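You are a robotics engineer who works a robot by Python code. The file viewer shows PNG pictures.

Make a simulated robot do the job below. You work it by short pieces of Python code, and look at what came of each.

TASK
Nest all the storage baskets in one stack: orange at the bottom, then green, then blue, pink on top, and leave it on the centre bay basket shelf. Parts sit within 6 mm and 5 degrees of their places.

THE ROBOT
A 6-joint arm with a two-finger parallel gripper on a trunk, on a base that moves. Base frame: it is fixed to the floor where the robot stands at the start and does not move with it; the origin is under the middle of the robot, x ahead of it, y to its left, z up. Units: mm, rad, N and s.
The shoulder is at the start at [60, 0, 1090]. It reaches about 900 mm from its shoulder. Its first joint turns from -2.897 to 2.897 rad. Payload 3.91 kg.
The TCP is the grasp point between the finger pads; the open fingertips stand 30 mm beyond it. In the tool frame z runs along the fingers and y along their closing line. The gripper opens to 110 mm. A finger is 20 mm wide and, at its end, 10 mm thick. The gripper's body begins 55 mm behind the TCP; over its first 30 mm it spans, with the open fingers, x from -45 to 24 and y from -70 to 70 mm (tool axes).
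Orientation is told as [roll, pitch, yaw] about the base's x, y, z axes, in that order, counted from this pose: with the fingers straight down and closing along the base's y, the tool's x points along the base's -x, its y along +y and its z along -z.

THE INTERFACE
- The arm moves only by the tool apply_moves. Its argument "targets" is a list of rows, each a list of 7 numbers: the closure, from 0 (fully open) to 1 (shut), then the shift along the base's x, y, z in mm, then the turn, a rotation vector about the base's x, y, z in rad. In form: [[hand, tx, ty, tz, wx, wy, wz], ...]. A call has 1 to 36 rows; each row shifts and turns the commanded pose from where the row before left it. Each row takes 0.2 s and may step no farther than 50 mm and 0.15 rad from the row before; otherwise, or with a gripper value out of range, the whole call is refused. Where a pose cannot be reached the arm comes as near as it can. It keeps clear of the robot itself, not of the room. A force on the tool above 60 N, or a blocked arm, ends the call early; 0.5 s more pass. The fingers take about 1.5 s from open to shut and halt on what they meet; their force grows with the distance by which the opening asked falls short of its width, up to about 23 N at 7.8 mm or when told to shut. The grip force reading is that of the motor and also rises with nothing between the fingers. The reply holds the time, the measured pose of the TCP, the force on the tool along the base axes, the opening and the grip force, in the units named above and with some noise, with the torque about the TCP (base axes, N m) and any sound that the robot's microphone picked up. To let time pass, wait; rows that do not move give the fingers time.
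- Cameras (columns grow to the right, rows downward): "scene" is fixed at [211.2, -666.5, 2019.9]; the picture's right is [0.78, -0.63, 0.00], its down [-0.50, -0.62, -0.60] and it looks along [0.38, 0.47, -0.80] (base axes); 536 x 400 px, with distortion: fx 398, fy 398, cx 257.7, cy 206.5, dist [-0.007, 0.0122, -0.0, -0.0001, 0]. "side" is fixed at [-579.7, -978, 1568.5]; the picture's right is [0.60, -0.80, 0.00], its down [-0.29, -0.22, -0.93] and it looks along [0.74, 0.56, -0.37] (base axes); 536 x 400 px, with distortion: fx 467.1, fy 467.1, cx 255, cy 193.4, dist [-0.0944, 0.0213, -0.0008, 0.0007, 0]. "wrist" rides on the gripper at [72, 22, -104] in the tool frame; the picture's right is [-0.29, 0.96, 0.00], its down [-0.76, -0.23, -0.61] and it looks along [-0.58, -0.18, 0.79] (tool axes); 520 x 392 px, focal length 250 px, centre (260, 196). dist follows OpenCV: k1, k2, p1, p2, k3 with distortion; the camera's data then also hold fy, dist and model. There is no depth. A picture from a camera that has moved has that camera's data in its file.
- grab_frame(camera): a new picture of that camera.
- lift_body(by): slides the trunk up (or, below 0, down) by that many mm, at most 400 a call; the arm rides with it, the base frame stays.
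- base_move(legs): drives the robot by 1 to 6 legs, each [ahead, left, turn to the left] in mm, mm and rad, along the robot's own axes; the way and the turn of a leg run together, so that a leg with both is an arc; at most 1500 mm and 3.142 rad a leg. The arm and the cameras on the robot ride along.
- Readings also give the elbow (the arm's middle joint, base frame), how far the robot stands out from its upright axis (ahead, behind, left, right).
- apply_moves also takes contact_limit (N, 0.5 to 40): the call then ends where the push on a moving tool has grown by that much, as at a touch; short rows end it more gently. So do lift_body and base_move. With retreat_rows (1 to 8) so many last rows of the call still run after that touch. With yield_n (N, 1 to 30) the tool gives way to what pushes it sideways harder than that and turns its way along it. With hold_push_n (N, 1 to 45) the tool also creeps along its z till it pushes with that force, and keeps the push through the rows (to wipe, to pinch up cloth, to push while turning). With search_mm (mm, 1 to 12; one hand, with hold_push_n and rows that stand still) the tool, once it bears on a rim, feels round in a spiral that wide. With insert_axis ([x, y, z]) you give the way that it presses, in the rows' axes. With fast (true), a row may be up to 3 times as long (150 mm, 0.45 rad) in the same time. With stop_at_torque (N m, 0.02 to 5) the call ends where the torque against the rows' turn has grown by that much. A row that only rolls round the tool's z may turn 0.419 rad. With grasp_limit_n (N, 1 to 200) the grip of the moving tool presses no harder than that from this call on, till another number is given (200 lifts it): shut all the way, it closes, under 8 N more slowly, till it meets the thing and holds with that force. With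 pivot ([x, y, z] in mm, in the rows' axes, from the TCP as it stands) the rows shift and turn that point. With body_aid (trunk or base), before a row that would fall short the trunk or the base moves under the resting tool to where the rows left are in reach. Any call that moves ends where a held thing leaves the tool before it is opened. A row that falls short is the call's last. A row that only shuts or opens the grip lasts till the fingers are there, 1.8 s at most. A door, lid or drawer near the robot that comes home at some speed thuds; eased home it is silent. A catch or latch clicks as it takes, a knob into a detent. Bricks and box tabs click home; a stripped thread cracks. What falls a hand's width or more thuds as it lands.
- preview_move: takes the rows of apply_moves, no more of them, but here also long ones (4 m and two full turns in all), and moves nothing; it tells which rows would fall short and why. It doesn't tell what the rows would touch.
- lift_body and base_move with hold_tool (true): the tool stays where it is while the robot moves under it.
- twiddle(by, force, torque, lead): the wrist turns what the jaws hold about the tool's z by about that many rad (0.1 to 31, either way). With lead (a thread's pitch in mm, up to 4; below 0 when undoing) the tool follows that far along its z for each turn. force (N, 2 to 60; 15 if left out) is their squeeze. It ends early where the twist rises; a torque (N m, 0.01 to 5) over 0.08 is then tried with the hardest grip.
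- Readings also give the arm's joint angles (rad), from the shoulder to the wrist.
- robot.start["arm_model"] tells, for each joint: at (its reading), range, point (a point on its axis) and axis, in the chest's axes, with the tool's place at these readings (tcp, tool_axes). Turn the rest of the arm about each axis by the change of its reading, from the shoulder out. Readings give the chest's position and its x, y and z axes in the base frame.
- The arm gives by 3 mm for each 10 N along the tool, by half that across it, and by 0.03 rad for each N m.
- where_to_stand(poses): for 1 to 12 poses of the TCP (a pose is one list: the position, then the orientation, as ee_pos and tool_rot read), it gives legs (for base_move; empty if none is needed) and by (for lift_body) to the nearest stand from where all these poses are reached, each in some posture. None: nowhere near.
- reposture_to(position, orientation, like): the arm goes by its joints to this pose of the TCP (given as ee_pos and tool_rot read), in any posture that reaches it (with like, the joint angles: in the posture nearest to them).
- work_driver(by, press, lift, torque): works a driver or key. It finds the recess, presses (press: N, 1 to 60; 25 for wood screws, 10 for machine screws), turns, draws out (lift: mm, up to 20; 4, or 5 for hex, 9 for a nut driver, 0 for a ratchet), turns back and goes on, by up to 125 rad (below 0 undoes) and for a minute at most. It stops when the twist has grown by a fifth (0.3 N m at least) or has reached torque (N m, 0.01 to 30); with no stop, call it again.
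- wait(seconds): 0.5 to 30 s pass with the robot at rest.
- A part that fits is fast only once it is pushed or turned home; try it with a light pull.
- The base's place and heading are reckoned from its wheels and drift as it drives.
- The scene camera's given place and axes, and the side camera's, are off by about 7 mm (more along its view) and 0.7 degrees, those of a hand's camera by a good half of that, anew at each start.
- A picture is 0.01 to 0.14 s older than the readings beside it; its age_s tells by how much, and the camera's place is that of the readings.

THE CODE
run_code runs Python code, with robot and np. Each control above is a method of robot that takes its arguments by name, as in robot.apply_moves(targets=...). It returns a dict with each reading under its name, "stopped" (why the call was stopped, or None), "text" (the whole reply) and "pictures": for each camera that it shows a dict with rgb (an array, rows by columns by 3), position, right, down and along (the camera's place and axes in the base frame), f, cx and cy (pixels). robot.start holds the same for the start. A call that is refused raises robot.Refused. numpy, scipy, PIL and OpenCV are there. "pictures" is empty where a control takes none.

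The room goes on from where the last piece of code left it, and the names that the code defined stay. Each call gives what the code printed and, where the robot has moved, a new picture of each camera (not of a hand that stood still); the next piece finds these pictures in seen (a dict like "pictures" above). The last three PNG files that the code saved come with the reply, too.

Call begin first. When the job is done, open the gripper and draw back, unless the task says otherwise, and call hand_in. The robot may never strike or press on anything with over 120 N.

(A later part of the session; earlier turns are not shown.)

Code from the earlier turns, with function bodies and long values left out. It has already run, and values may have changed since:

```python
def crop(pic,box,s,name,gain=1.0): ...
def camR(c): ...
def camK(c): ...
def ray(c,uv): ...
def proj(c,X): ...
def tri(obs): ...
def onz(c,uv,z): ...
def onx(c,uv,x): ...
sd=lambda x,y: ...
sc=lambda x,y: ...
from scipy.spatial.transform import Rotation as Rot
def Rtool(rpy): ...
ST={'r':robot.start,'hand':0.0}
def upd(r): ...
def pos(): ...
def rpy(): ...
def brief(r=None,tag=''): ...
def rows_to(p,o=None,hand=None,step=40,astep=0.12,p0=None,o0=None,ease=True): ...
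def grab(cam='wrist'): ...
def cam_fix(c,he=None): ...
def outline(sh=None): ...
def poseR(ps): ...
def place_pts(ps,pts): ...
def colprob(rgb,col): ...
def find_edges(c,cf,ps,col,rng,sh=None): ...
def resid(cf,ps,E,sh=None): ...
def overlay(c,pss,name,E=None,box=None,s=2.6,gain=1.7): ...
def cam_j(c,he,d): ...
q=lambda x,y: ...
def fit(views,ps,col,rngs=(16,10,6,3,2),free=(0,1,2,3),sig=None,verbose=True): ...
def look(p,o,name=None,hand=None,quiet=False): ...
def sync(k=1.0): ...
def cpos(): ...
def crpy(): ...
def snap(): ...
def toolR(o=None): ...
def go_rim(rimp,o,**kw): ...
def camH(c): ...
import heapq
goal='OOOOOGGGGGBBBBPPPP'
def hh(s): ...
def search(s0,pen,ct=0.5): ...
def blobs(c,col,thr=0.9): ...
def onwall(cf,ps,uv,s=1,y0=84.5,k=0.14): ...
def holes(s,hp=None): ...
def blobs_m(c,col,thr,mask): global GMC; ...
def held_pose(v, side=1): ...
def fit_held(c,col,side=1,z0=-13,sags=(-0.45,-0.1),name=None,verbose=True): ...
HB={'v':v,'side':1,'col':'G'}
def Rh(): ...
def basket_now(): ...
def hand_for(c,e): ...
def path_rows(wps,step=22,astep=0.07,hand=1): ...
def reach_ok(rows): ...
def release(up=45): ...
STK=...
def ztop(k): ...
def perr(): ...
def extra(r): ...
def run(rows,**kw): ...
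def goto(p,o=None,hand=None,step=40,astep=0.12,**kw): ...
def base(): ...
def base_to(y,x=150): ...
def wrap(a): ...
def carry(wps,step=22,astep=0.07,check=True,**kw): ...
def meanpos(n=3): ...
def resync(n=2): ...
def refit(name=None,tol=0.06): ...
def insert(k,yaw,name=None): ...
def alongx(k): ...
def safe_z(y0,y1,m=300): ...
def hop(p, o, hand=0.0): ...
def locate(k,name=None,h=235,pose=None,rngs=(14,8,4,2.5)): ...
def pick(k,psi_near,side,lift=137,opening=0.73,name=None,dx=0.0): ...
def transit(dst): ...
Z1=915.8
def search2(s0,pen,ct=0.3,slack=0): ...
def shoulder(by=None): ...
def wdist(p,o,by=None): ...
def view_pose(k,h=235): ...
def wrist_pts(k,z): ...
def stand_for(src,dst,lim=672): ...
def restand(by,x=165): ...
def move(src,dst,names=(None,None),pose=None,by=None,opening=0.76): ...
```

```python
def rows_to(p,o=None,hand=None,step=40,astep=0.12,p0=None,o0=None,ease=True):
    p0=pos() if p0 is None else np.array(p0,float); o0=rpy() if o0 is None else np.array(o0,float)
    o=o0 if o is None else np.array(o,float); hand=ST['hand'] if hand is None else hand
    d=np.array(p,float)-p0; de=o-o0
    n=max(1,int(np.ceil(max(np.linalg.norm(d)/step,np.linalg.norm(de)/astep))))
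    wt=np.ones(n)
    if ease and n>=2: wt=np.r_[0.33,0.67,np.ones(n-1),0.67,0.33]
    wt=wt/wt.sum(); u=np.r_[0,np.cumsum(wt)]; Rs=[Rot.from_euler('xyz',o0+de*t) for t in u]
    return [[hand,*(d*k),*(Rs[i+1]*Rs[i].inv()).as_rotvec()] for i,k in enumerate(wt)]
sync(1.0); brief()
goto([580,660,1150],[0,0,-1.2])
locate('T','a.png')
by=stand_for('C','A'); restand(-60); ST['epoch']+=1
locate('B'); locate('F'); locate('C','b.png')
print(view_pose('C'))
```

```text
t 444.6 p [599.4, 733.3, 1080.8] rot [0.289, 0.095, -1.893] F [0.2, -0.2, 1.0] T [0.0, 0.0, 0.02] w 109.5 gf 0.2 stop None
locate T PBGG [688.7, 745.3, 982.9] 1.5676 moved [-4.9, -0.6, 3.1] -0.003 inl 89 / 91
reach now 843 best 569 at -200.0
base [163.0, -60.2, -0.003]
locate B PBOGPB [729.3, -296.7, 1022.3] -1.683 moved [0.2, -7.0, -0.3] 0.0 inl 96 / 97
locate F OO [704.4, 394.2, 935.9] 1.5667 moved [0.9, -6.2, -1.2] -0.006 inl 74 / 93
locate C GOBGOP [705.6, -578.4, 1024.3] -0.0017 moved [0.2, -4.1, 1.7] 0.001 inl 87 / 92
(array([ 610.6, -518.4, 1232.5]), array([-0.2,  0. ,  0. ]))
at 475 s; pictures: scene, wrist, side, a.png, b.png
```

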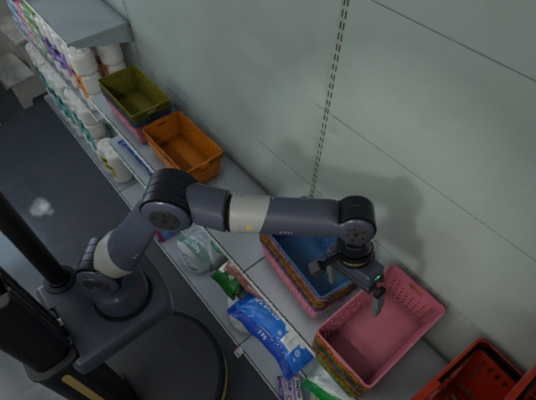

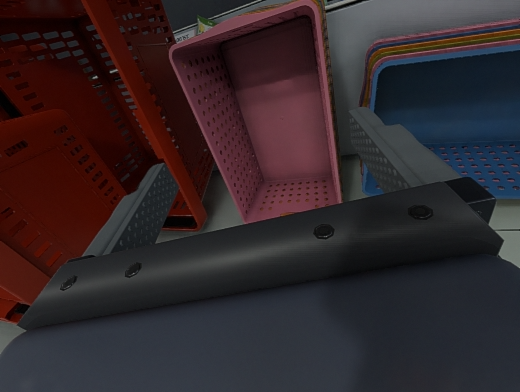

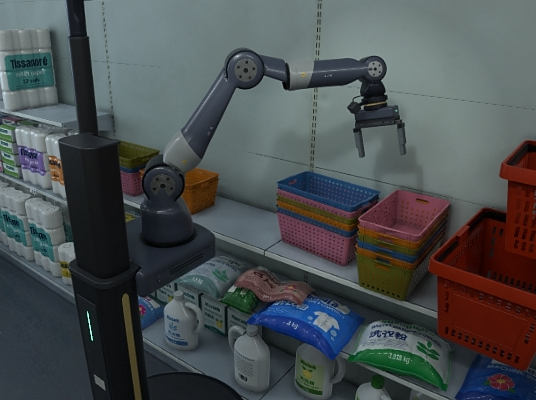

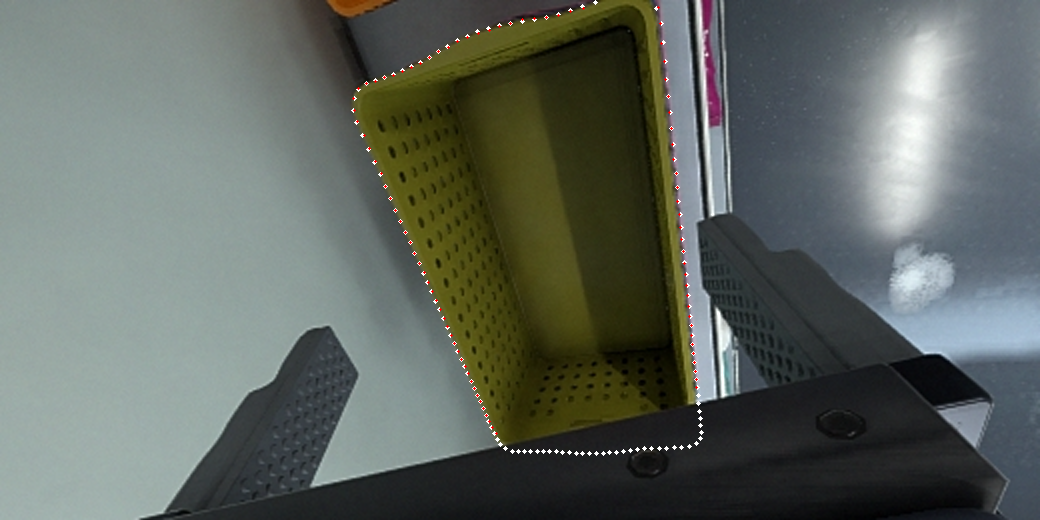

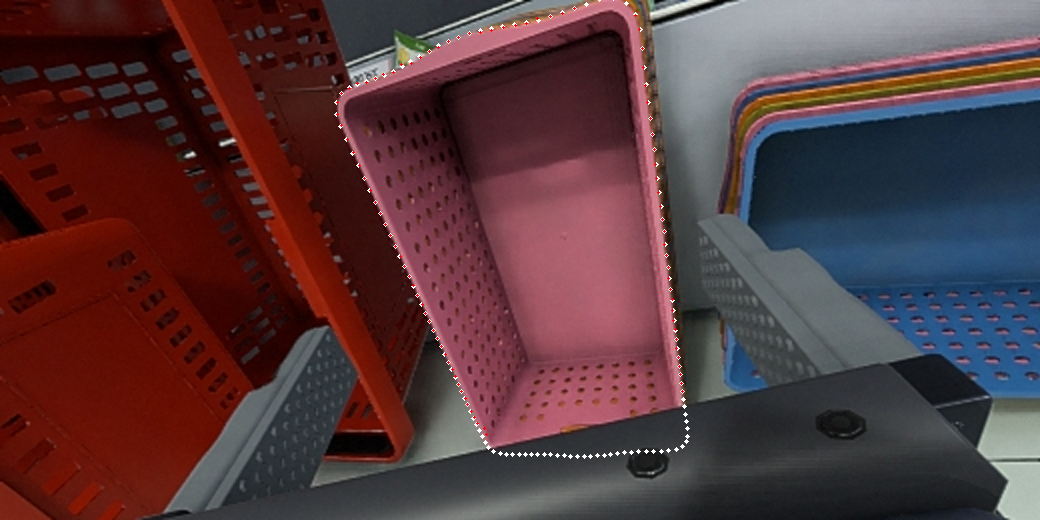

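```python
STK['A']['ps']=np.array([690,48,Z1,np.pi/2]); STK['F']['epoch']=ST['epoch']; STK['B']['epoch']=ST['epoch']
pick('C',0,-1,opening=0.8)
crop(grab('side'),(280,90,500,310),3,'c.png',1.7)
yaw=transit('A'); insert('A',yaw); locate('A'); STK['A']['epoch']=ST['epoch']
```

```text
grip err [-0.5, 1.3, 0.6] F [0.5, -0.6, 1.0] w 4.7
held P [-0.318, -0.003, -10.973, 0.323, -0.004, -0.383] holes 88 / 162 score 79 alt [(77, np.float64(-0.28))]
lifted [0.13, 0.03, -1.47] T [0.09, 0.01, -0.02] w 5.1
held P [-0.318, 0.001, -11.408, 1.004, -0.004, 0.004] holes 96 / 142 score 90 alt [(79, np.float64(-0.28))]
seat: at [689.8, 47.8, 917.9] expected z 915.8 F [0.2, -0.7, -1.3]
released t 503.0 p [598.7, 48.0, 929.9] rot [-0.316, 0.001, 1.571] F [-0.2, -0.6, 0.5] T [0.01, -0.03, 0.01] w 15.0 gf 0.1 stop None
locate A P [689.4, 49.3, 914.7] 1.57 moved [-0.6, 1.3, -1.1] -0.001 inl 84 / 84
at 511 s; pictures: scene, wrist, side, c.png
```

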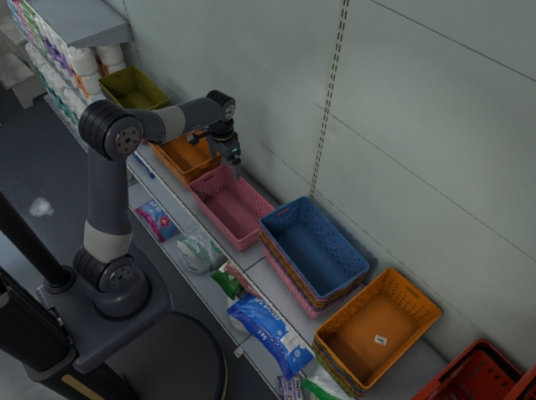

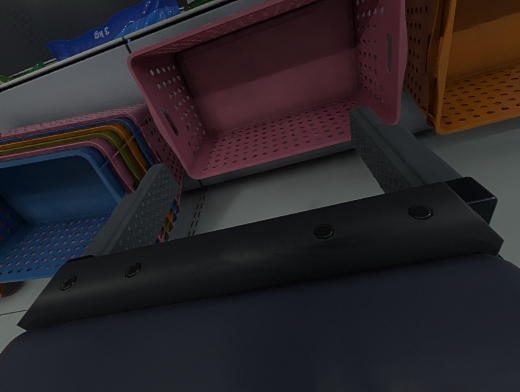

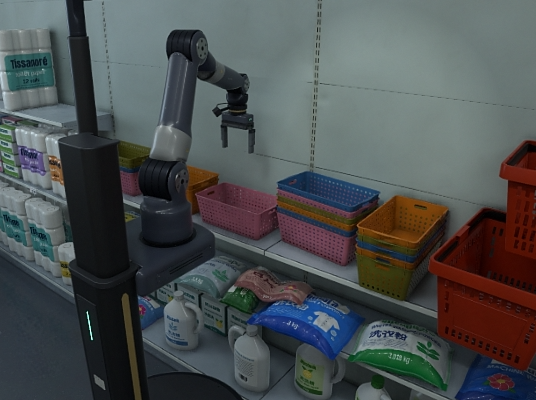

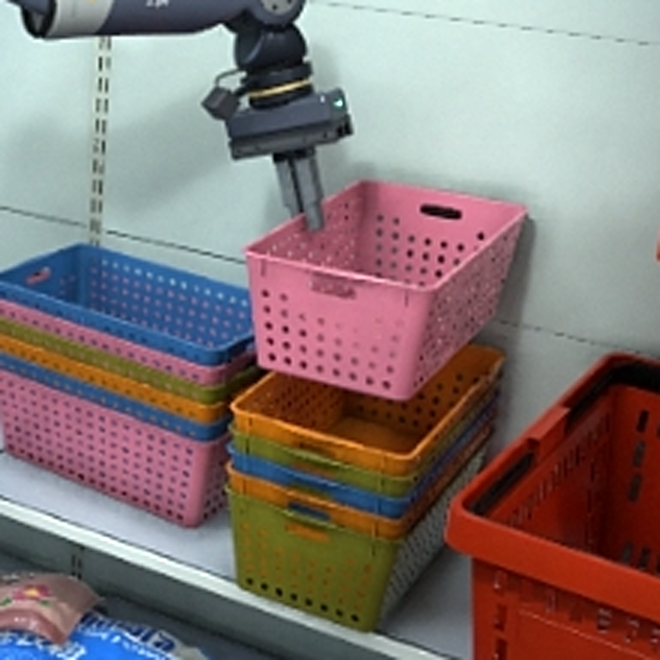

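```python
locate('C')
c=STK['C']['img']; crop(c,(160,0,360,220),4,'a.png',1.8)
c6=look([670,-580,1085],[-0.1,0,0]); crop(c6,(130,0,400,220),4,'b.png',1.8)
```

```text
locate C GOBGO [706.3, -576.8, 1002.6] -0.0017 moved [0.7, 1.6, 1.4] 0.0 inl 77 / 90
 t 518.8 p [668.9, -581.5, 1083.3] rot [-0.101, -0.001, -0.003] F [0.9, -0.6, 0.0] T [0.0, -0.01, -0.02] w 109.9 gf 0.0 stop None
at 519 s; pictures: scene, wrist, side, a.png, b.png
```

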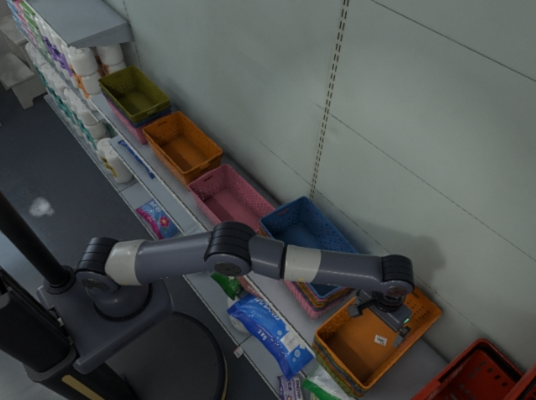

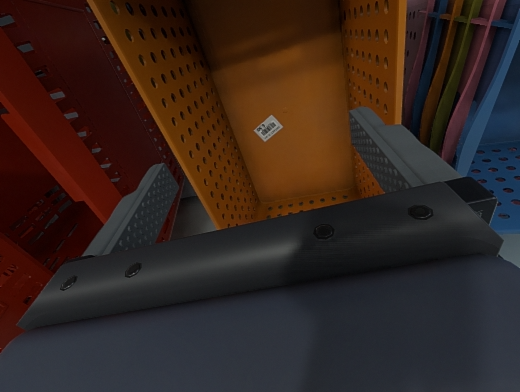

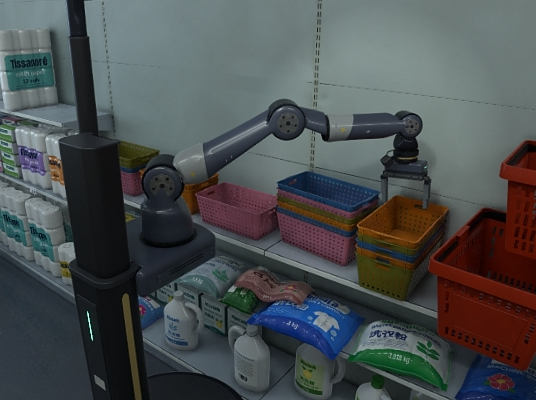

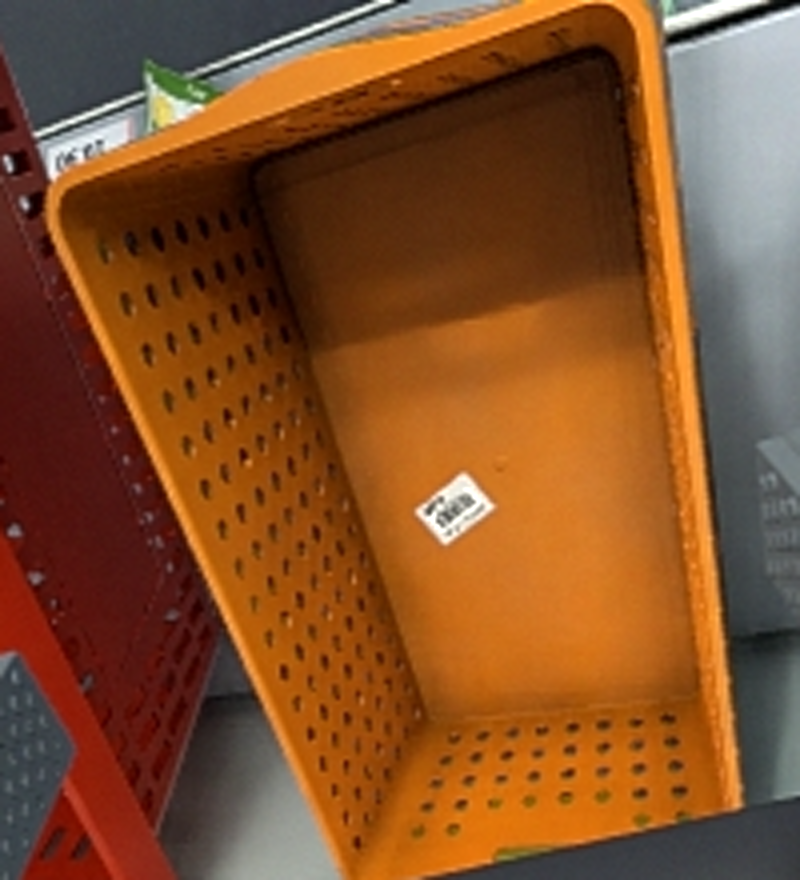

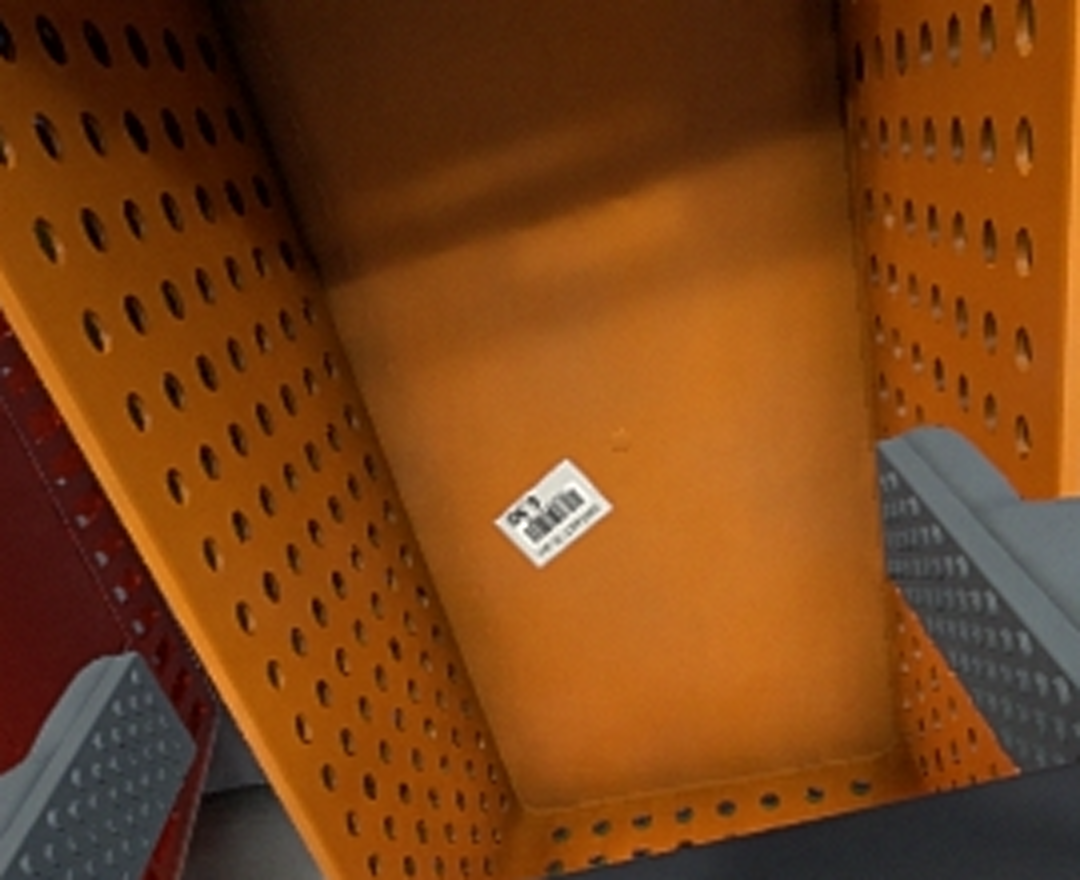

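```python
move('B','A')
move('C','F',opening=0.8)
```

```text
== move B B > A
reach now 476 best 435 at -160.0
locate B PBOGPB [729.0, -296.1, 1022.9] -1.6833 moved [-0.3, 0.6, 0.3] -0.0 inl 98 / 98
grip err [1.1, 0.2, 2.6] F [-0.3, 0.2, 0.3] w 4.9
held B [-0.325, -0.004, -10.822, 1.491, 0.003, -0.671] holes 69 / 99 score 70 alt []
lifted [0.06, -0.08, -1.41] T [0.02, 0.14, 0.04] w 5.0
held B [-0.333, -0.004, -9.485, 1.76, 0.002, -1.028] holes 63 / 77 score 69 alt [(57, np.float64(-0.3))]
held B [-0.336, -0.002, -8.785, 1.895, 0.003, -0.825] holes 65 / 77 score 71 alt [(58, np.float64(-0.31))]
STOPPED stopped in row 12: the force on the tool changed by as much as was asked; the commanded po
seat: at [691.3, 49.0, 939.1] expected z 937.15 F [0.6, -0.2, -0.7]
released t 552.8 p [597.5, 47.2, 947.2] rot [0.329, 0.0, -1.567] F [0.4, 0.3, 1.0] T [-0.03, 0.02, 0.0] w 14.9 gf 0.1 stop None
locate A PB [689.9, 48.8, 936.2] 1.5704 moved [0.5, -0.5, -1.0] 0.0 inl 102 / 102
== move O C > F
reach now 634 best 618 at -90.0
locate C GOBGO [706.2, -576.7, 1002.5] 0.0015 moved [-0.1, 0.1, 1.3] 0.003 inl 76 / 88
grip err [2.0, -2.4, 1.7] F [0.2, 0.0, 0.5] w 4.8
held O [-0.34, -0.007, -12.718, 0.061, -0.005, -2.031] holes 84 / 162 score 77 alt [(75, np.float64(-0.3))]
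lifted [-0.05, 0.34, -1.54] T [0.14, 0.0, 0.01] w 5.1
held O [-0.395, -0.002, -15.7, 0.154, -0.005, -1.907] holes 98 / 161 score 101 alt [(81, np.float64(-0.36))]
held O [-0.401, -0.004, -15.2, -0.342, -0.004, -2.189] holes 101 / 141 score 103 alt [(83, np.float64(-0.36))]
STOPPED stopped in row 12: the force on the tool changed by as much as was asked; the commanded po
seat: at [703.1, 392.8, 959.6] expected z 958.5 F [-0.2, -0.3, -1.2]
released t 600.5 p [609.9, 395.0, 973.6] rot [-0.368, 0.006, 1.566] F [-0.5, -0.4, -0.4] T [0.01, 0.0, -0.02] w 15.4 gf 0.1 stop None
locate F OOO [705.3, 393.8, 958.3] 1.5647 moved [0.9, -0.4, -0.2] -0.002 inl 80 / 94
at 606 s; pictures: scene, wrist, side
```

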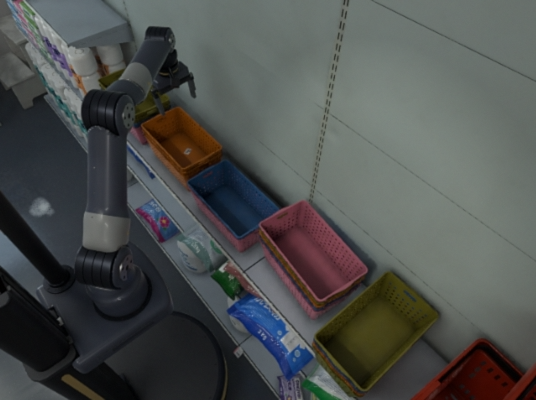

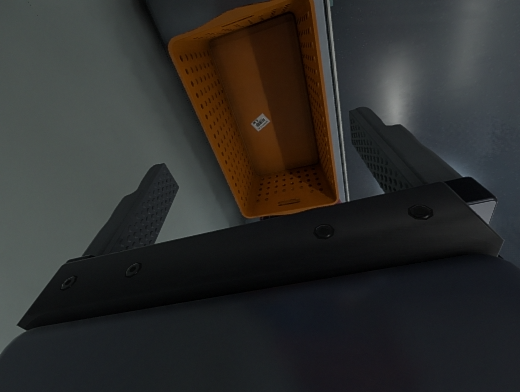

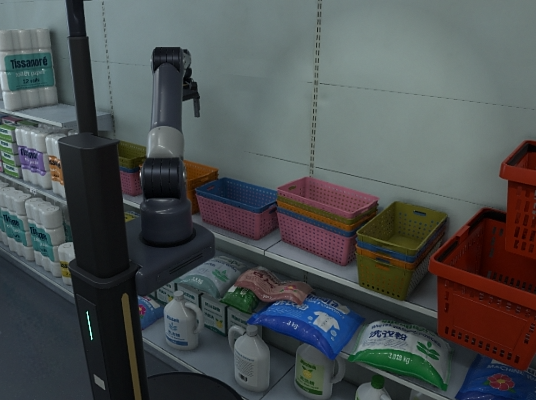

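```python
def path_rows(wps,step=22,astep=0.07,hand=1):
    c,e=basket_now(); Q=np.array([np.r_[c,e]]+[np.r_[w,0,0] for w in wps],float)
    L=[max(np.linalg.norm(b[:3]-a[:3])/step,np.linalg.norm(b[3:]-a[3:])/astep,1e-6) for a,b in zip(Q[:-1],Q[1:])]
    s=np.r_[0,np.cumsum(L)]; n=max(1,int(np.ceil(s[-1])))
    ker=np.array([1.]) if n==1 else np.array([1,2,1.]) if n<12 else np.array([1,2,3,3,2,1.])
    if 31<n<=43: n=31
    D=np.array([[np.interp(t,s,Q[:,k]) for k in range(6)] for t in np.linspace(0,s[-1],n+1)])
    dD=np.diff(D,axis=0); dD=np.stack([np.convolve(dD[:,k],ker/ker.sum()) for k in range(6)],1)
    p,R=cpos(),ST['cR']; rows=[]
    for qq in Q[0]+np.cumsum(dD,0):
        p2,R2=hand_for(qq[:3],qq[3:]); rows.append([hand,*(p2-p),*(R2*R.inv()).as_rotvec()]); p,R=p2,R2
    return rows
move('B','A')
move('B','T',by=235)
```

```text
== move P B > A
reach now 466 best 424 at -160.0
locate B PBOGP [729.5, -296.0, 1000.8] -1.6846 moved [0.5, 0.1, -0.4] -0.001 inl 103 / 103
grip err [-0.3, -0.6, -1.2] F [0.5, -0.3, 1.3] w 4.8
held P [-0.324, -0.005, -9.889, 1.583, 0.002, -0.792] holes 66 / 100 score 67 alt []
lifted [-0.02, 0.15, -0.91] T [0.01, 0.13, 0.01] w 4.9
held P [-0.325, -0.006, -10.178, 1.402, 0.001, -1.236] holes 64 / 74 score 66 alt []
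held P [-0.331, -0.003, -9.128, 1.846, 0.002, -0.778] holes 61 / 83 score 64 alt []
seat: at [690.2, 49.2, 960.2] expected z 958.5 F [-0.2, -0.1, 1.4]
released t 641.0 p [598.2, 48.3, 969.6] rot [0.323, 0.011, -1.566] F [0.6, 0.0, 1.2] T [0.03, 0.0, 0.0] w 15.0 gf 0.1 stop None
locate A PBP [688.9, 47.6, 958.0] 1.5764 moved [-0.9, -1.3, -0.5] 0.006 inl 91 / 92
== move G B > T
base [163.6, 232.8, -0.007]
locate T PBGG [690.6, 742.0, 984.3] 1.5664 moved [1.9, -3.2, 4.5] -0.001 inl 81 / 89
locate B PBOG [728.4, -290.7, 978.5] -1.6826 moved [-1.0, 5.3, -1.4] 0.002 inl 64 / 81
grip err [0.5, -0.3, -1.5] F [-0.2, 0.4, 1.6] w 4.7
held G [-0.3, -0.009, -9.348, 1.304, 0.002, -0.653] holes 65 / 88 score 70 alt []
lifted [0.1, -0.3, -1.29] T [0.03, 0.13, 0.0] w 4.9
held G [-0.302, -0.006, -9.01, 0.942, 0.005, -0.237] holes 67 / 78 score 68 alt [(49, np.float64(-0.34))]
held G [-0.304, -0.006, -8.073, 0.495, 0.005, -0.513] holes 67 / 87 score 73 alt []
STOPPED stopped in row 11: the force on the tool changed by as much as was asked; the commanded po
seat: at [688.7, 742.9, 1006.2] expected z 1001.1999999999999 F [0.3, -0.4, -1.3]
released t 694.0 p [596.3, 742.6, 1016.5] rot [0.3, 0.006, -1.569] F [-0.1, 0.1, 0.1] T [0.0, -0.02, 0.02] w 15.0 gf 0.0 stop None
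locate T PBGGG [687.7, 743.2, 1003.8] 1.5629 moved [-2.9, 1.2, 2.6] -0.004 inl 85 / 88
at 705 s; pictures: scene, wrist, side
```

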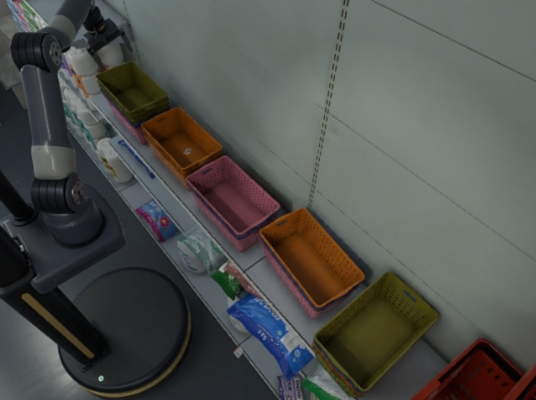

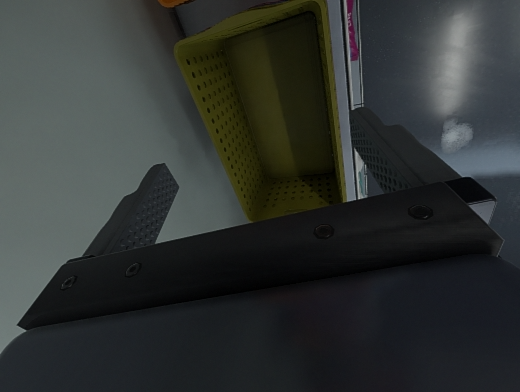

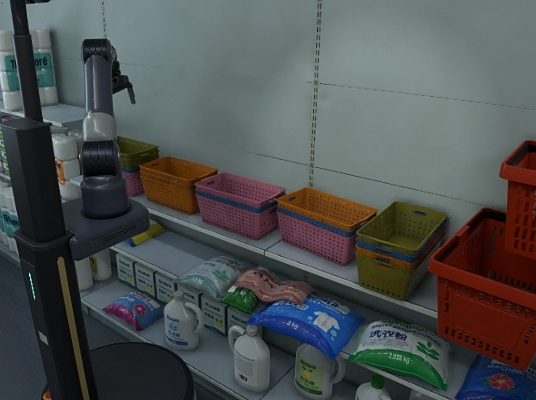

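```python
move('B','F')
move('B','A')
```

```text
== move O B > F
reach now 654 best 512 at 40.0
locate F OOO [704.0, 397.7, 958.3] 1.5633 moved [-1.3, 3.8, -0.2] -0.001 inl 96 / 99
locate B PBO [730.0, -292.1, 958.4] -1.6838 moved [1.6, -1.3, -0.1] -0.001 inl 87 / 93
WARN pose error [-1.9 -1.7 -4. ] 0.003 rows 8 dt 2.2 [0.923, 1.126, 0.0, 0.651, 0.108, 1.269, 0.726]
grip err [0.5, 0.4, -1.0] F [-0.7, 1.2, -0.5] w 5.0
held O [-0.312, -0.001, -10.694, 1.307, 0.003, -1.508] holes 65 / 105 score 72 alt []
lifted [-0.1, 0.13, -1.5] T [0.0, 0.13, 0.0] w 5.0
held O [-0.446, 0.012, -14.329, 1.881, 0.006, -0.007] holes 65 / 93 score 71 alt [(57, np.float64(-0.42))]
Traceback (most recent call last):
  File "code37", line 2, in <module>
    move('B','F')
    ~~~~^^^^^^^^^
  File "code31", line 33, in move
    yaw=transit(dst); insert(dst,yaw); locate(dst,names[1]); STK[dst]['epoch']=ST.get('epoch',0)
                      ~~~~~~^^^^^^^^^
  File "code25", line 21, in insert
    else: raise RuntimeError('held pose changed')
          ^^^^^^^^^^^^^^^^^^^^^^^^^^^^^^^^^^^^^^^
RuntimeError: held pose changed
at 739 s; pictures: scene, wrist, side
```

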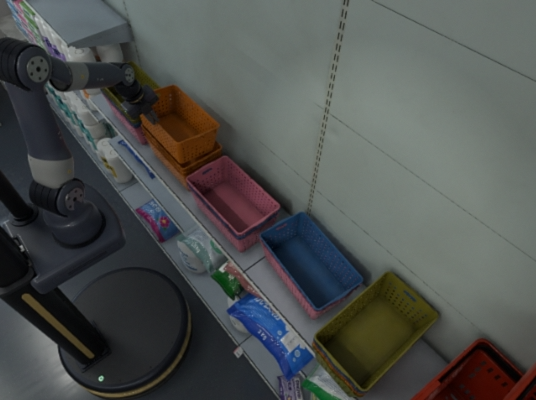

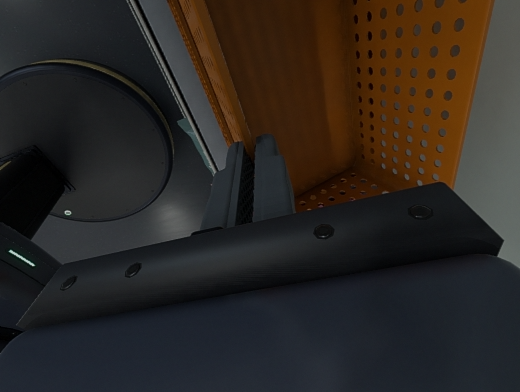

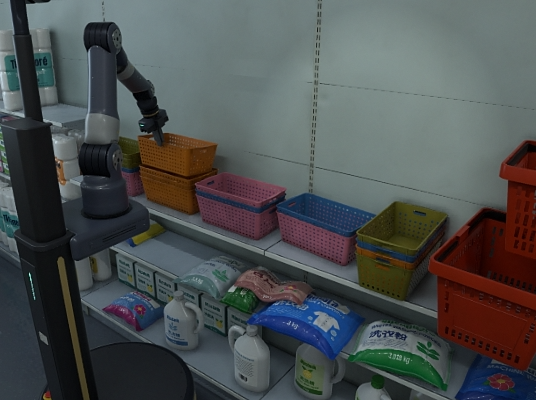

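```python
v,sc_=fit_held(snap(),'O',1,z0=-15,sags=(-0.6,-0.3),name='a.png'); HB['v']=v; brief()
c,e=basket_now(); print(c,e.round(3).tolist(),'F top',ztop('F'))
pd=STK['F']['ps']; yaw=pd[3]-np.pi
carry([[pd[0],pd[1],ztop('F')+137,yaw]],step=5,astep=0.02)
v,sc_=fit_held(snap(),'O',1,z0=-15,sags=(-0.6,-0.3)); brief()
crop(grab('side'),(100,90,260,230),5,'c.png',1.9)
```

```text
held O [-0.445, 0.011, -14.404, 1.852, 0.006, -0.189] holes 63 / 91 score 71 alt [(57, np.float64(-0.42))]
 t 739.0 p [610.6, 396.6, 1104.7] rot [0.314, 0.005, -1.578] F [-0.1, 0.2, -0.6] T [-0.01, 0.07, 0.0] w 4.9 gf 23.1 stop None
[ 704.3  397.1 1080. ] [-1.569, 0.014, -0.131] F top 958.5
held O [-0.445, 0.01, -15.066, 1.71, 0.005, -0.225] holes 66 / 106 score 74 alt [(47, np.float64(-0.4))]
 t 741.0 p [610.5, 397.2, 1108.5] rot [0.44, -0.017, -1.591] F [0.1, -0.7, -2.0] T [0.0, 0.12, 0.0] w 4.9 gf 23.2 stop None
at 741 s; pictures: scene, wrist, side, a.png, c.png
```

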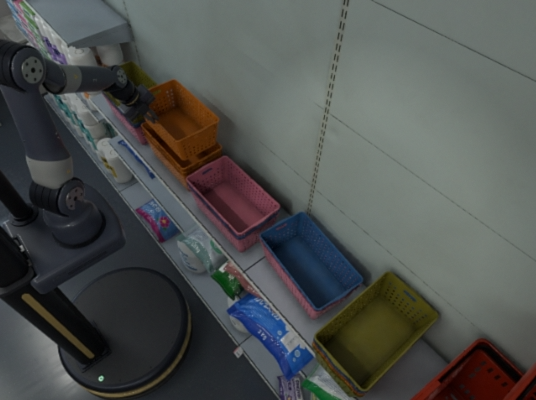

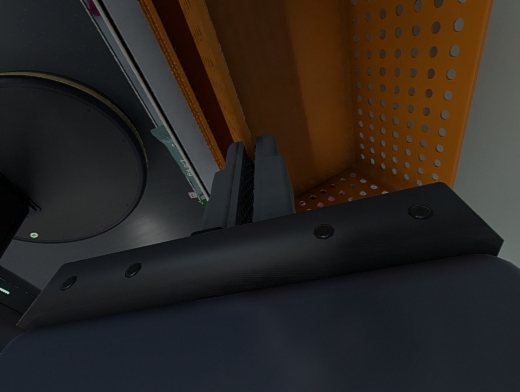

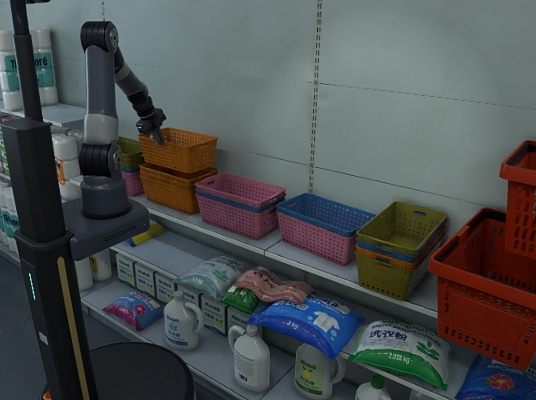

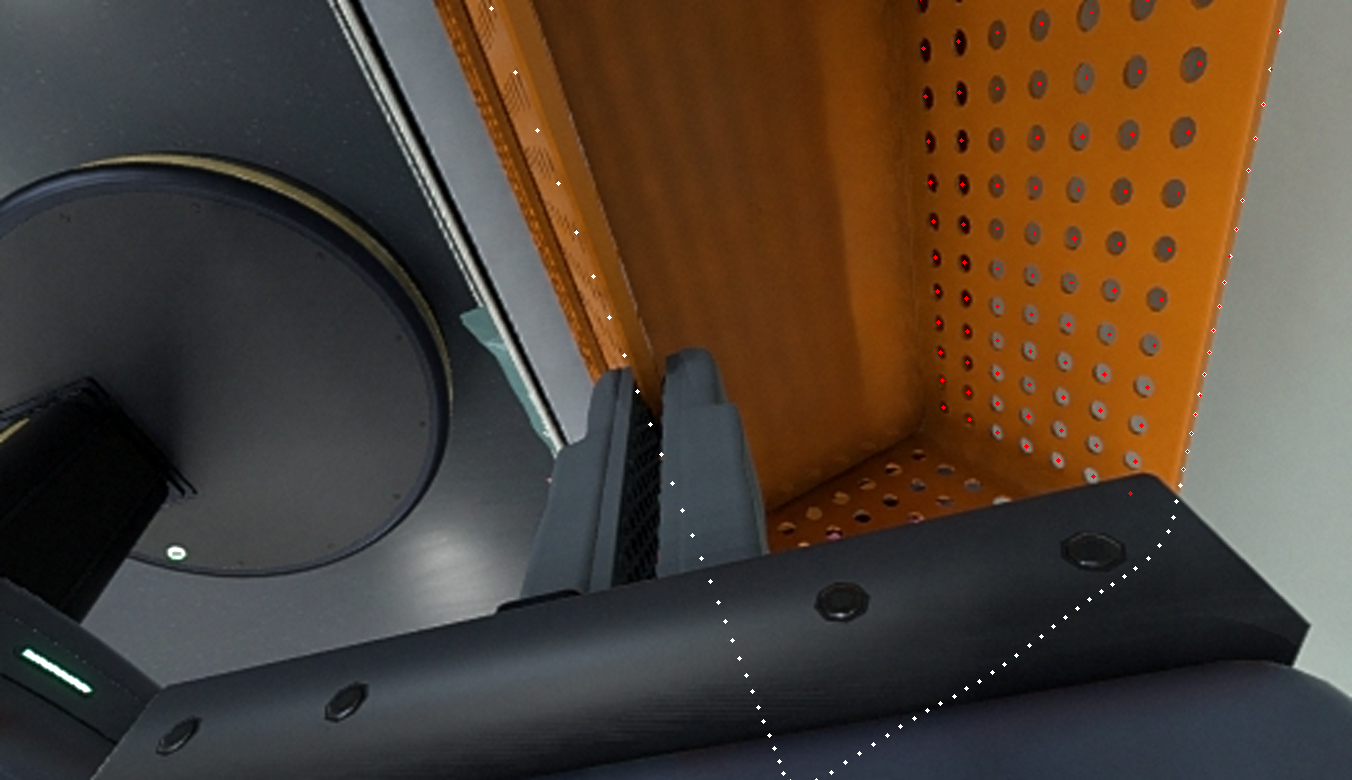

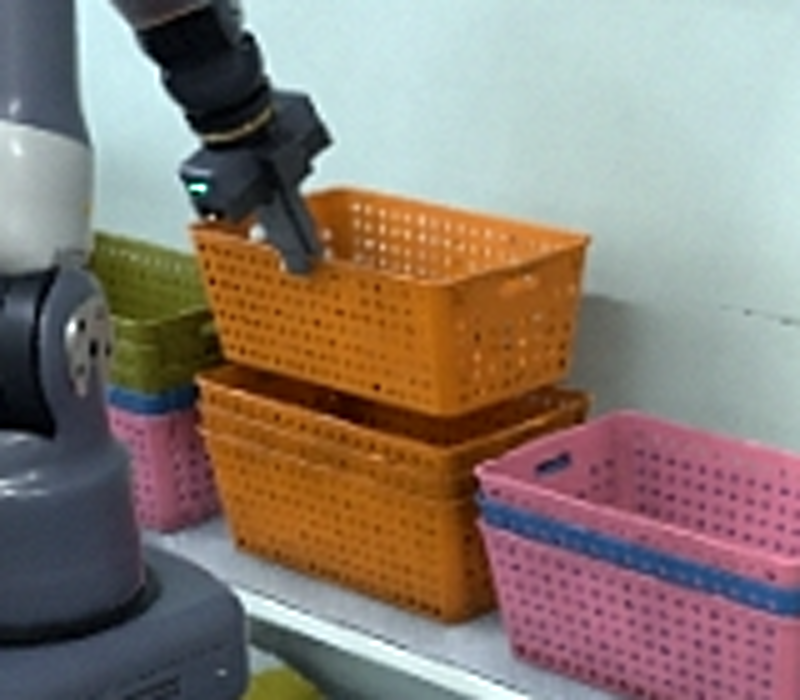

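```python
HB['v']=v
insert('F',yaw); locate('F','a.png'); STK['F']['epoch']=ST['epoch']; locate('A');
```

```text
held O [-0.447, 0.01, -14.986, 1.994, 0.004, -0.313] holes 66 / 104 score 74 alt [(59, np.float64(-0.42))]
held O [-0.433, 0.018, -14.426, -1.413, 0.011, 0.518] holes 65 / 99 score 74 alt [(42, np.float64(-0.37))]
STOPPED stopped in row 11: the force on the tool changed by as much as was asked; the commanded po
seat: at [704.1, 397.7, 982.7] expected z 979.8499999999999 F [-1.8, -0.9, 0.6]
released t 749.9 p [607.9, 397.2, 995.0] rot [0.447, -0.006, -1.59] F [0.5, 0.3, -0.2] T [0.0, 0.0, 0.03] w 15.2 gf 0.1 stop None
locate F OOOO [703.6, 397.6, 979.6] 1.5631 moved [-0.4, -0.0, -0.3] -0.0 inl 101 / 102
locate A PBP [688.9, 52.1, 958.4] 1.5723 moved [-0.0, 4.5, -0.1] -0.004 inl 85 / 88
at 762 s; pictures: scene, wrist, side, a.png
```

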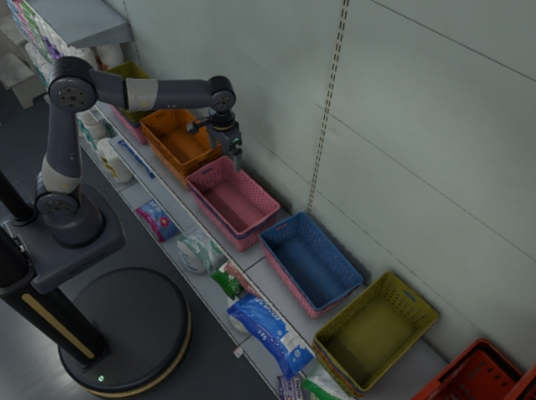

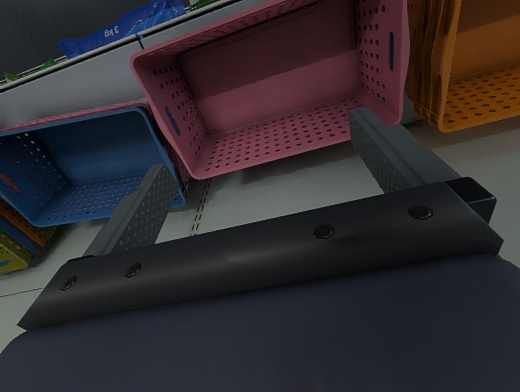

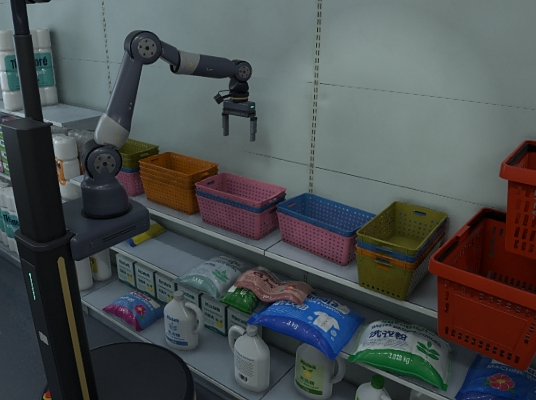

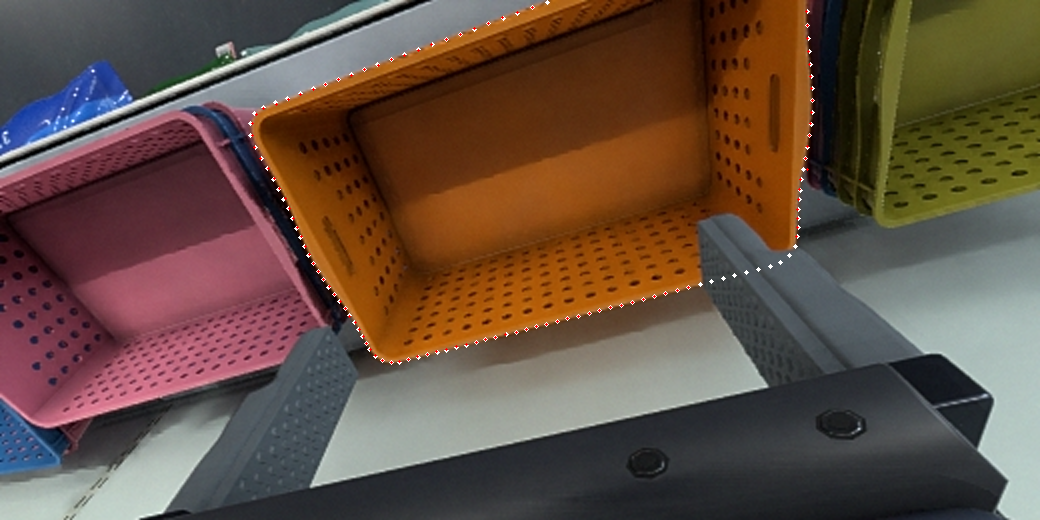

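```python
def refit(name=None,verbose=False):
    s=HB['v'][0]; c=snap(); v,sc_=fit_held(c,HB['col'],HB['side'],z0=HB['v'][2]*0.5-6.5,sags=(s-0.2,s+0.2),name=name,verbose=verbose)
    print(' [sag %.3f pitch %.3f z %.1f sc %d]'%(v[0],v[1],v[2],sc_),end='')
    return v,sc_
def transit(dst,step=14,seg=330,clear=32):
    c,e=basket_now(); pd=STK[dst]['ps']; near=np.pi/2*(1 if HB['side']<0 else -1)
    yaw=pd[3]+np.pi*np.round((near-pd[3])/np.pi)
    rot=abs(yaw-e[0])>0.5
    z=max(safe_z(c[1],pd[1],345)+115+clear,c[2]); zd=(ztop(dst) if STK[dst]['cols'] else 800)+115+25
    zd=max(zd,0); v0=HB['v'].copy()
    if rot:
        sg=np.sign(pd[1]-c[1]); wps=[[c[0],c[1],z,e[0]],[662,c[1]+sg*50,z,e[0]],[662,pd[1]-sg*30,z,yaw],[pd[0],pd[1],z,yaw]]
    else: wps=[[c[0],c[1],z,e[0]],[pd[0],pd[1],z,yaw]]
    if not reach_ok(path_rows(wps,30)): raise RuntimeError('reach')
    carry(wps[:1],astep=0.03,step=14,check=False)
    W=np.array(wps); s=np.r_[0,np.cumsum(np.linalg.norm(np.diff(W[:,:3],axis=0),axis=1))]
    n=int(np.ceil(s[-1]/seg)); cuts=np.linspace(0,s[-1],n+1)
    for a,b in zip(cuts[:-1],cuts[1:]):
        pts=[W[i] for i in range(len(W)) if a+1<s[i]<b-1]+[np.array([np.interp(b,s,W[:,k]) for k in range(4)])]
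        carry(pts,step=step,astep=0.045,check=False)
        v,sc_=refit()
        if sc_<30 or v[0]<v0[0]-0.06 or v[0]<-0.42: raise RuntimeError('slipping')
        HB['v']=0.5*(HB['v']+v)
    if z>zd+3: carry([[pd[0],pd[1],zd,yaw]],step=14,check=False)
    print(); return yaw
STK['A']['epoch']=ST['epoch']
move('B','A')
```

```text
== move B B > A
reach now 655 best 414 at -160.0
locate B PB [728.8, -292.1, 937.1] -1.6872 moved [-1.2, -0.1, -0.1] -0.003 inl 85 / 89
grip err [0.6, -0.4, 0.1] F [0.7, 0.9, -0.6] w 4.6
held B [-0.338, -0.003, -10.993, 1.668, 0.003, -1.053] holes 66 / 93 score 70 alt [(46, np.float64(-0.29))]
lifted [0.13, -0.05, -1.26] T [-0.02, 0.15, 0.02] w 4.9
 [sag -0.345 pitch 0.003 z -9.7 sc 70] [sag -0.343 pitch 0.000 z -10.2 sc 72]
 [sag -0.343 pitch 0.000 z -10.2 sc 73] [sag -0.349 pitch 0.001 z -9.2 sc 72]STOPPED stopped in row 11: the force on the tool changed by as much as was asked; the commanded po
seat: at [689.5, 53.2, 982.2] expected z 979.8499999999999 F [0.5, -0.6, 0.2]
released t 797.1 p [596.4, 52.4, 990.6] rot [0.345, -0.002, -1.575] F [-0.5, 0.5, -0.1] T [0.02, -0.01, 0.01] w 15.2 gf 0.0 stop None
locate A PBPB [688.6, 51.6, 979.7] 1.5664 moved [-0.3, -0.5, -0.2] -0.006 inl 95 / 100
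at 806 s; pictures: scene, wrist, side
```

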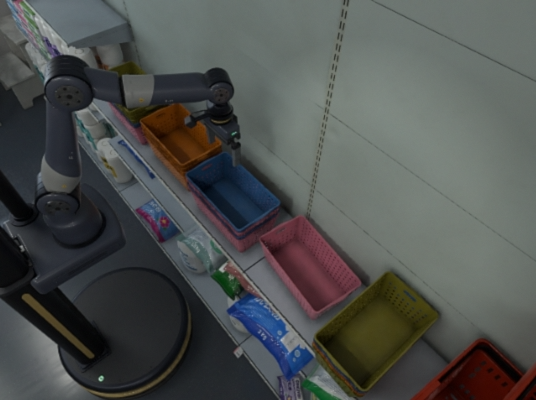

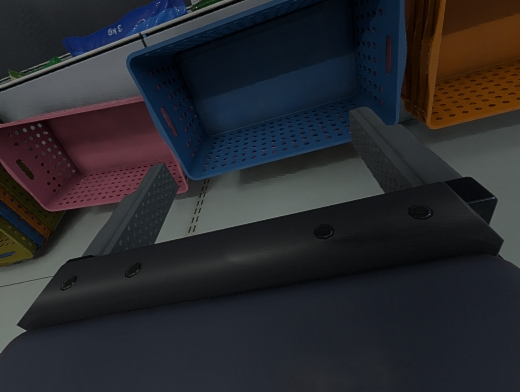

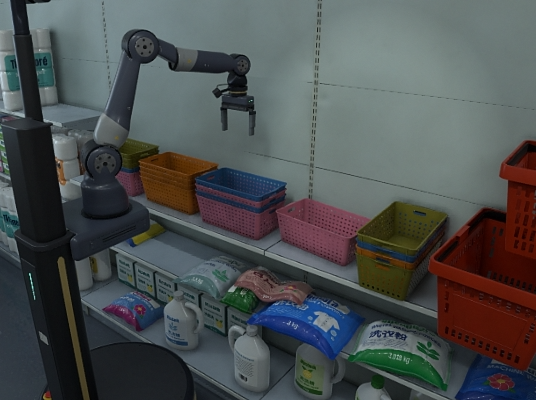

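```python
move('C','B',by=-60,opening=0.78)
move('C','A',opening=0.8)
```

```text
== move G C > B
base [163.8, -65.6, -0.005]
locate B P [727.6, -299.8, 914.9] -1.6908 moved [-1.1, -7.7, -0.9] -0.004 inl 92 / 92
locate C GOBG [701.0, -583.0, 980.3] -0.0017 moved [-5.2, -6.4, 0.4] -0.003 inl 79 / 92
grip err [-0.2, -0.7, -0.6] F [-0.1, -0.2, 0.0] w 4.8
held G [-0.317, -0.005, -11.22, 0.352, -0.005, 0.217] holes 86 / 156 score 81 alt [(76, np.float64(-0.28))]
lifted [0.1, -0.06, -1.49] T [0.16, -0.04, -0.03] w 5.2
 [sag -0.319 pitch -0.008 z -11.2 sc 86] [sag -0.319 pitch -0.005 z -11.4 sc 93]
 [sag -0.319 pitch -0.006 z -11.3 sc 92] [sag -0.325 pitch -0.009 z -10.4 sc 91]seat: at [727.5, -299.7, 938.4] expected z 937.15 F [0.1, 0.1, -1.4]
released t 850.3 p [636.1, -287.0, 950.9] rot [-0.315, 0.005, 1.454] F [-0.1, -1.1, -0.4] T [-0.04, 0.0, 0.04] w 15.2 gf 0.0 stop None
locate B PG [727.6, -297.0, 936.7] -1.69 moved [-0.1, 2.8, -0.5] 0.001 inl 102 / 102
== move B C > A
reach now 623 best 557 at -200.0
locate A PBPB [690.2, 43.3, 979.2] 1.5662 moved [1.7, -8.4, -0.7] -0.0 inl 97 / 97
locate C GOB [701.9, -582.1, 958.3] -0.0003 moved [0.9, 0.9, -0.2] 0.001 inl 87 / 92
grip err [2.4, 0.6, -1.3] F [-0.3, -1.0, -0.2] w 4.9
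held B [-0.305, -0.004, -10.651, 0.355, -0.002, -2.408] holes 86 / 142 score 82 alt [(77, np.float64(-0.27))]
lifted [0.07, -0.39, -1.53] T [0.15, 0.0, -0.01] w 5.2
 [sag -0.310 pitch -0.003 z -10.1 sc 84] [sag -0.308 pitch -0.003 z -10.4 sc 90]
 [sag -0.308 pitch -0.002 z -10.4 sc 91] [sag -0.314 pitch -0.004 z -9.4 sc 95]seat: at [690.2, 42.7, 1002.9] expected z 1001.1999999999999 F [-0.5, -0.3, -1.2]
released t 903.1 p [600.2, 44.7, 1014.2] rot [-0.301, 0.001, 1.571] F [0.5, 0.5, 0.0] T [0.03, 0.0, -0.01] w 15.2 gf 0.1 stop None
locate A PBPBB [690.1, 44.2, 1001.4] 1.5678 moved [-0.1, 1.0, 0.2] 0.002 inl 101 / 102
at 911 s; pictures: scene, wrist, side
```

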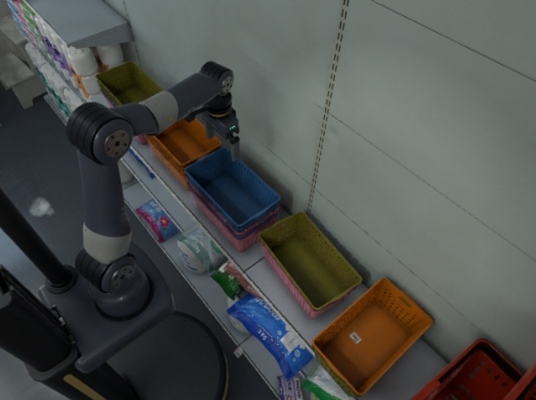

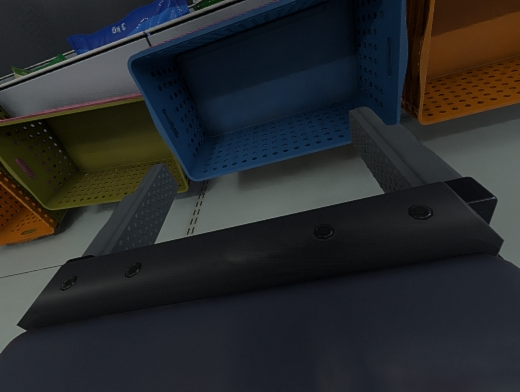

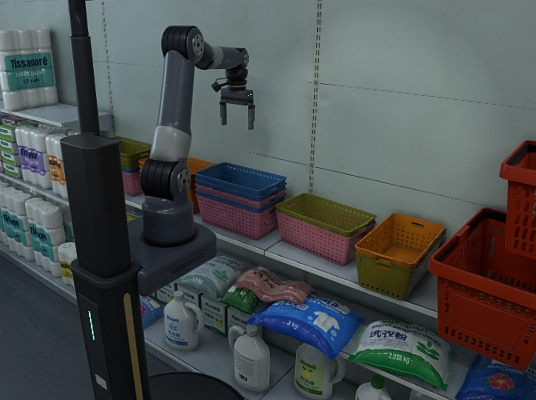

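```python
move('C','F',opening=0.8)
```

```text
== move O C > F
reach now 630 best 618 at -90.0
locate F OOOO [707.4, 390.0, 980.1] 1.5576 moved [3.8, -7.6, 0.3] -0.006 inl 81 / 93
locate C GO [701.8, -580.2, 931.2] -0.0005 moved [-0.0, 1.9, -5.9] -0.0 inl 87 / 91
grip err [3.1, -1.1, 1.3] F [0.7, -0.8, -0.9] w 4.7
held O [-0.304, -0.008, -2.191, -0.087, -0.0, -5.714] holes 83 / 155 score 77 alt [(77, np.float64(-0.34))]
lifted [0.52, 0.28, -1.2] T [0.15, 0.02, 0.03] w 5.2
 [sag -0.335 pitch -0.003 z -13.8 sc 89] [sag -0.347 pitch -0.003 z -12.1 sc 88] [sag -0.343 pitch -0.002 z -12.7 sc 94] [sag -0.343 pitch -0.002 z -12.7 sc 94]
 [sag -0.344 pitch -0.002 z -12.7 sc 97] [sag -0.347 pitch -0.003 z -12.3 sc 97]seat: at [707.1, 390.2, 1002.8] expected z 1001.1999999999999 F [-0.3, 0.6, -1.2]
released t 966.7 p [613.6, 396.3, 1014.9] rot [-0.341, 0.005, 1.558] F [-0.2, 0.6, 0.4] T [-0.03, 0.0, 0.01] w 15.0 gf 0.0 stop None
locate F OOOOO [703.3, 391.5, 1007.7] 1.5556 moved [-4.1, 1.5, 6.5] -0.002 inl 73 / 80
Traceback (most recent call last):
  File "code42", line 2, in <module>
    move('C','F',opening=0.8)
    ~~~~^^^^^^^^^^^^^^^^^^^^^
  File "code31", line 33, in move
    yaw=transit(dst); insert(dst,yaw); locate(dst,names[1]); STK[dst]['epoch']=ST.get('epoch',0)
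                                       ~~~~~~^^^^^^^^^^^^^^
  File "code27", line 21, in locate
    if inl<55 or abs(ps2[2]-ps[2])>6: raise RuntimeError('poor fit')
                                      ^^^^^^^^^^^^^^^^^^^^^^^^^^^^^^
RuntimeError: poor fit
at 973 s; pictures: scene, wrist, side
```

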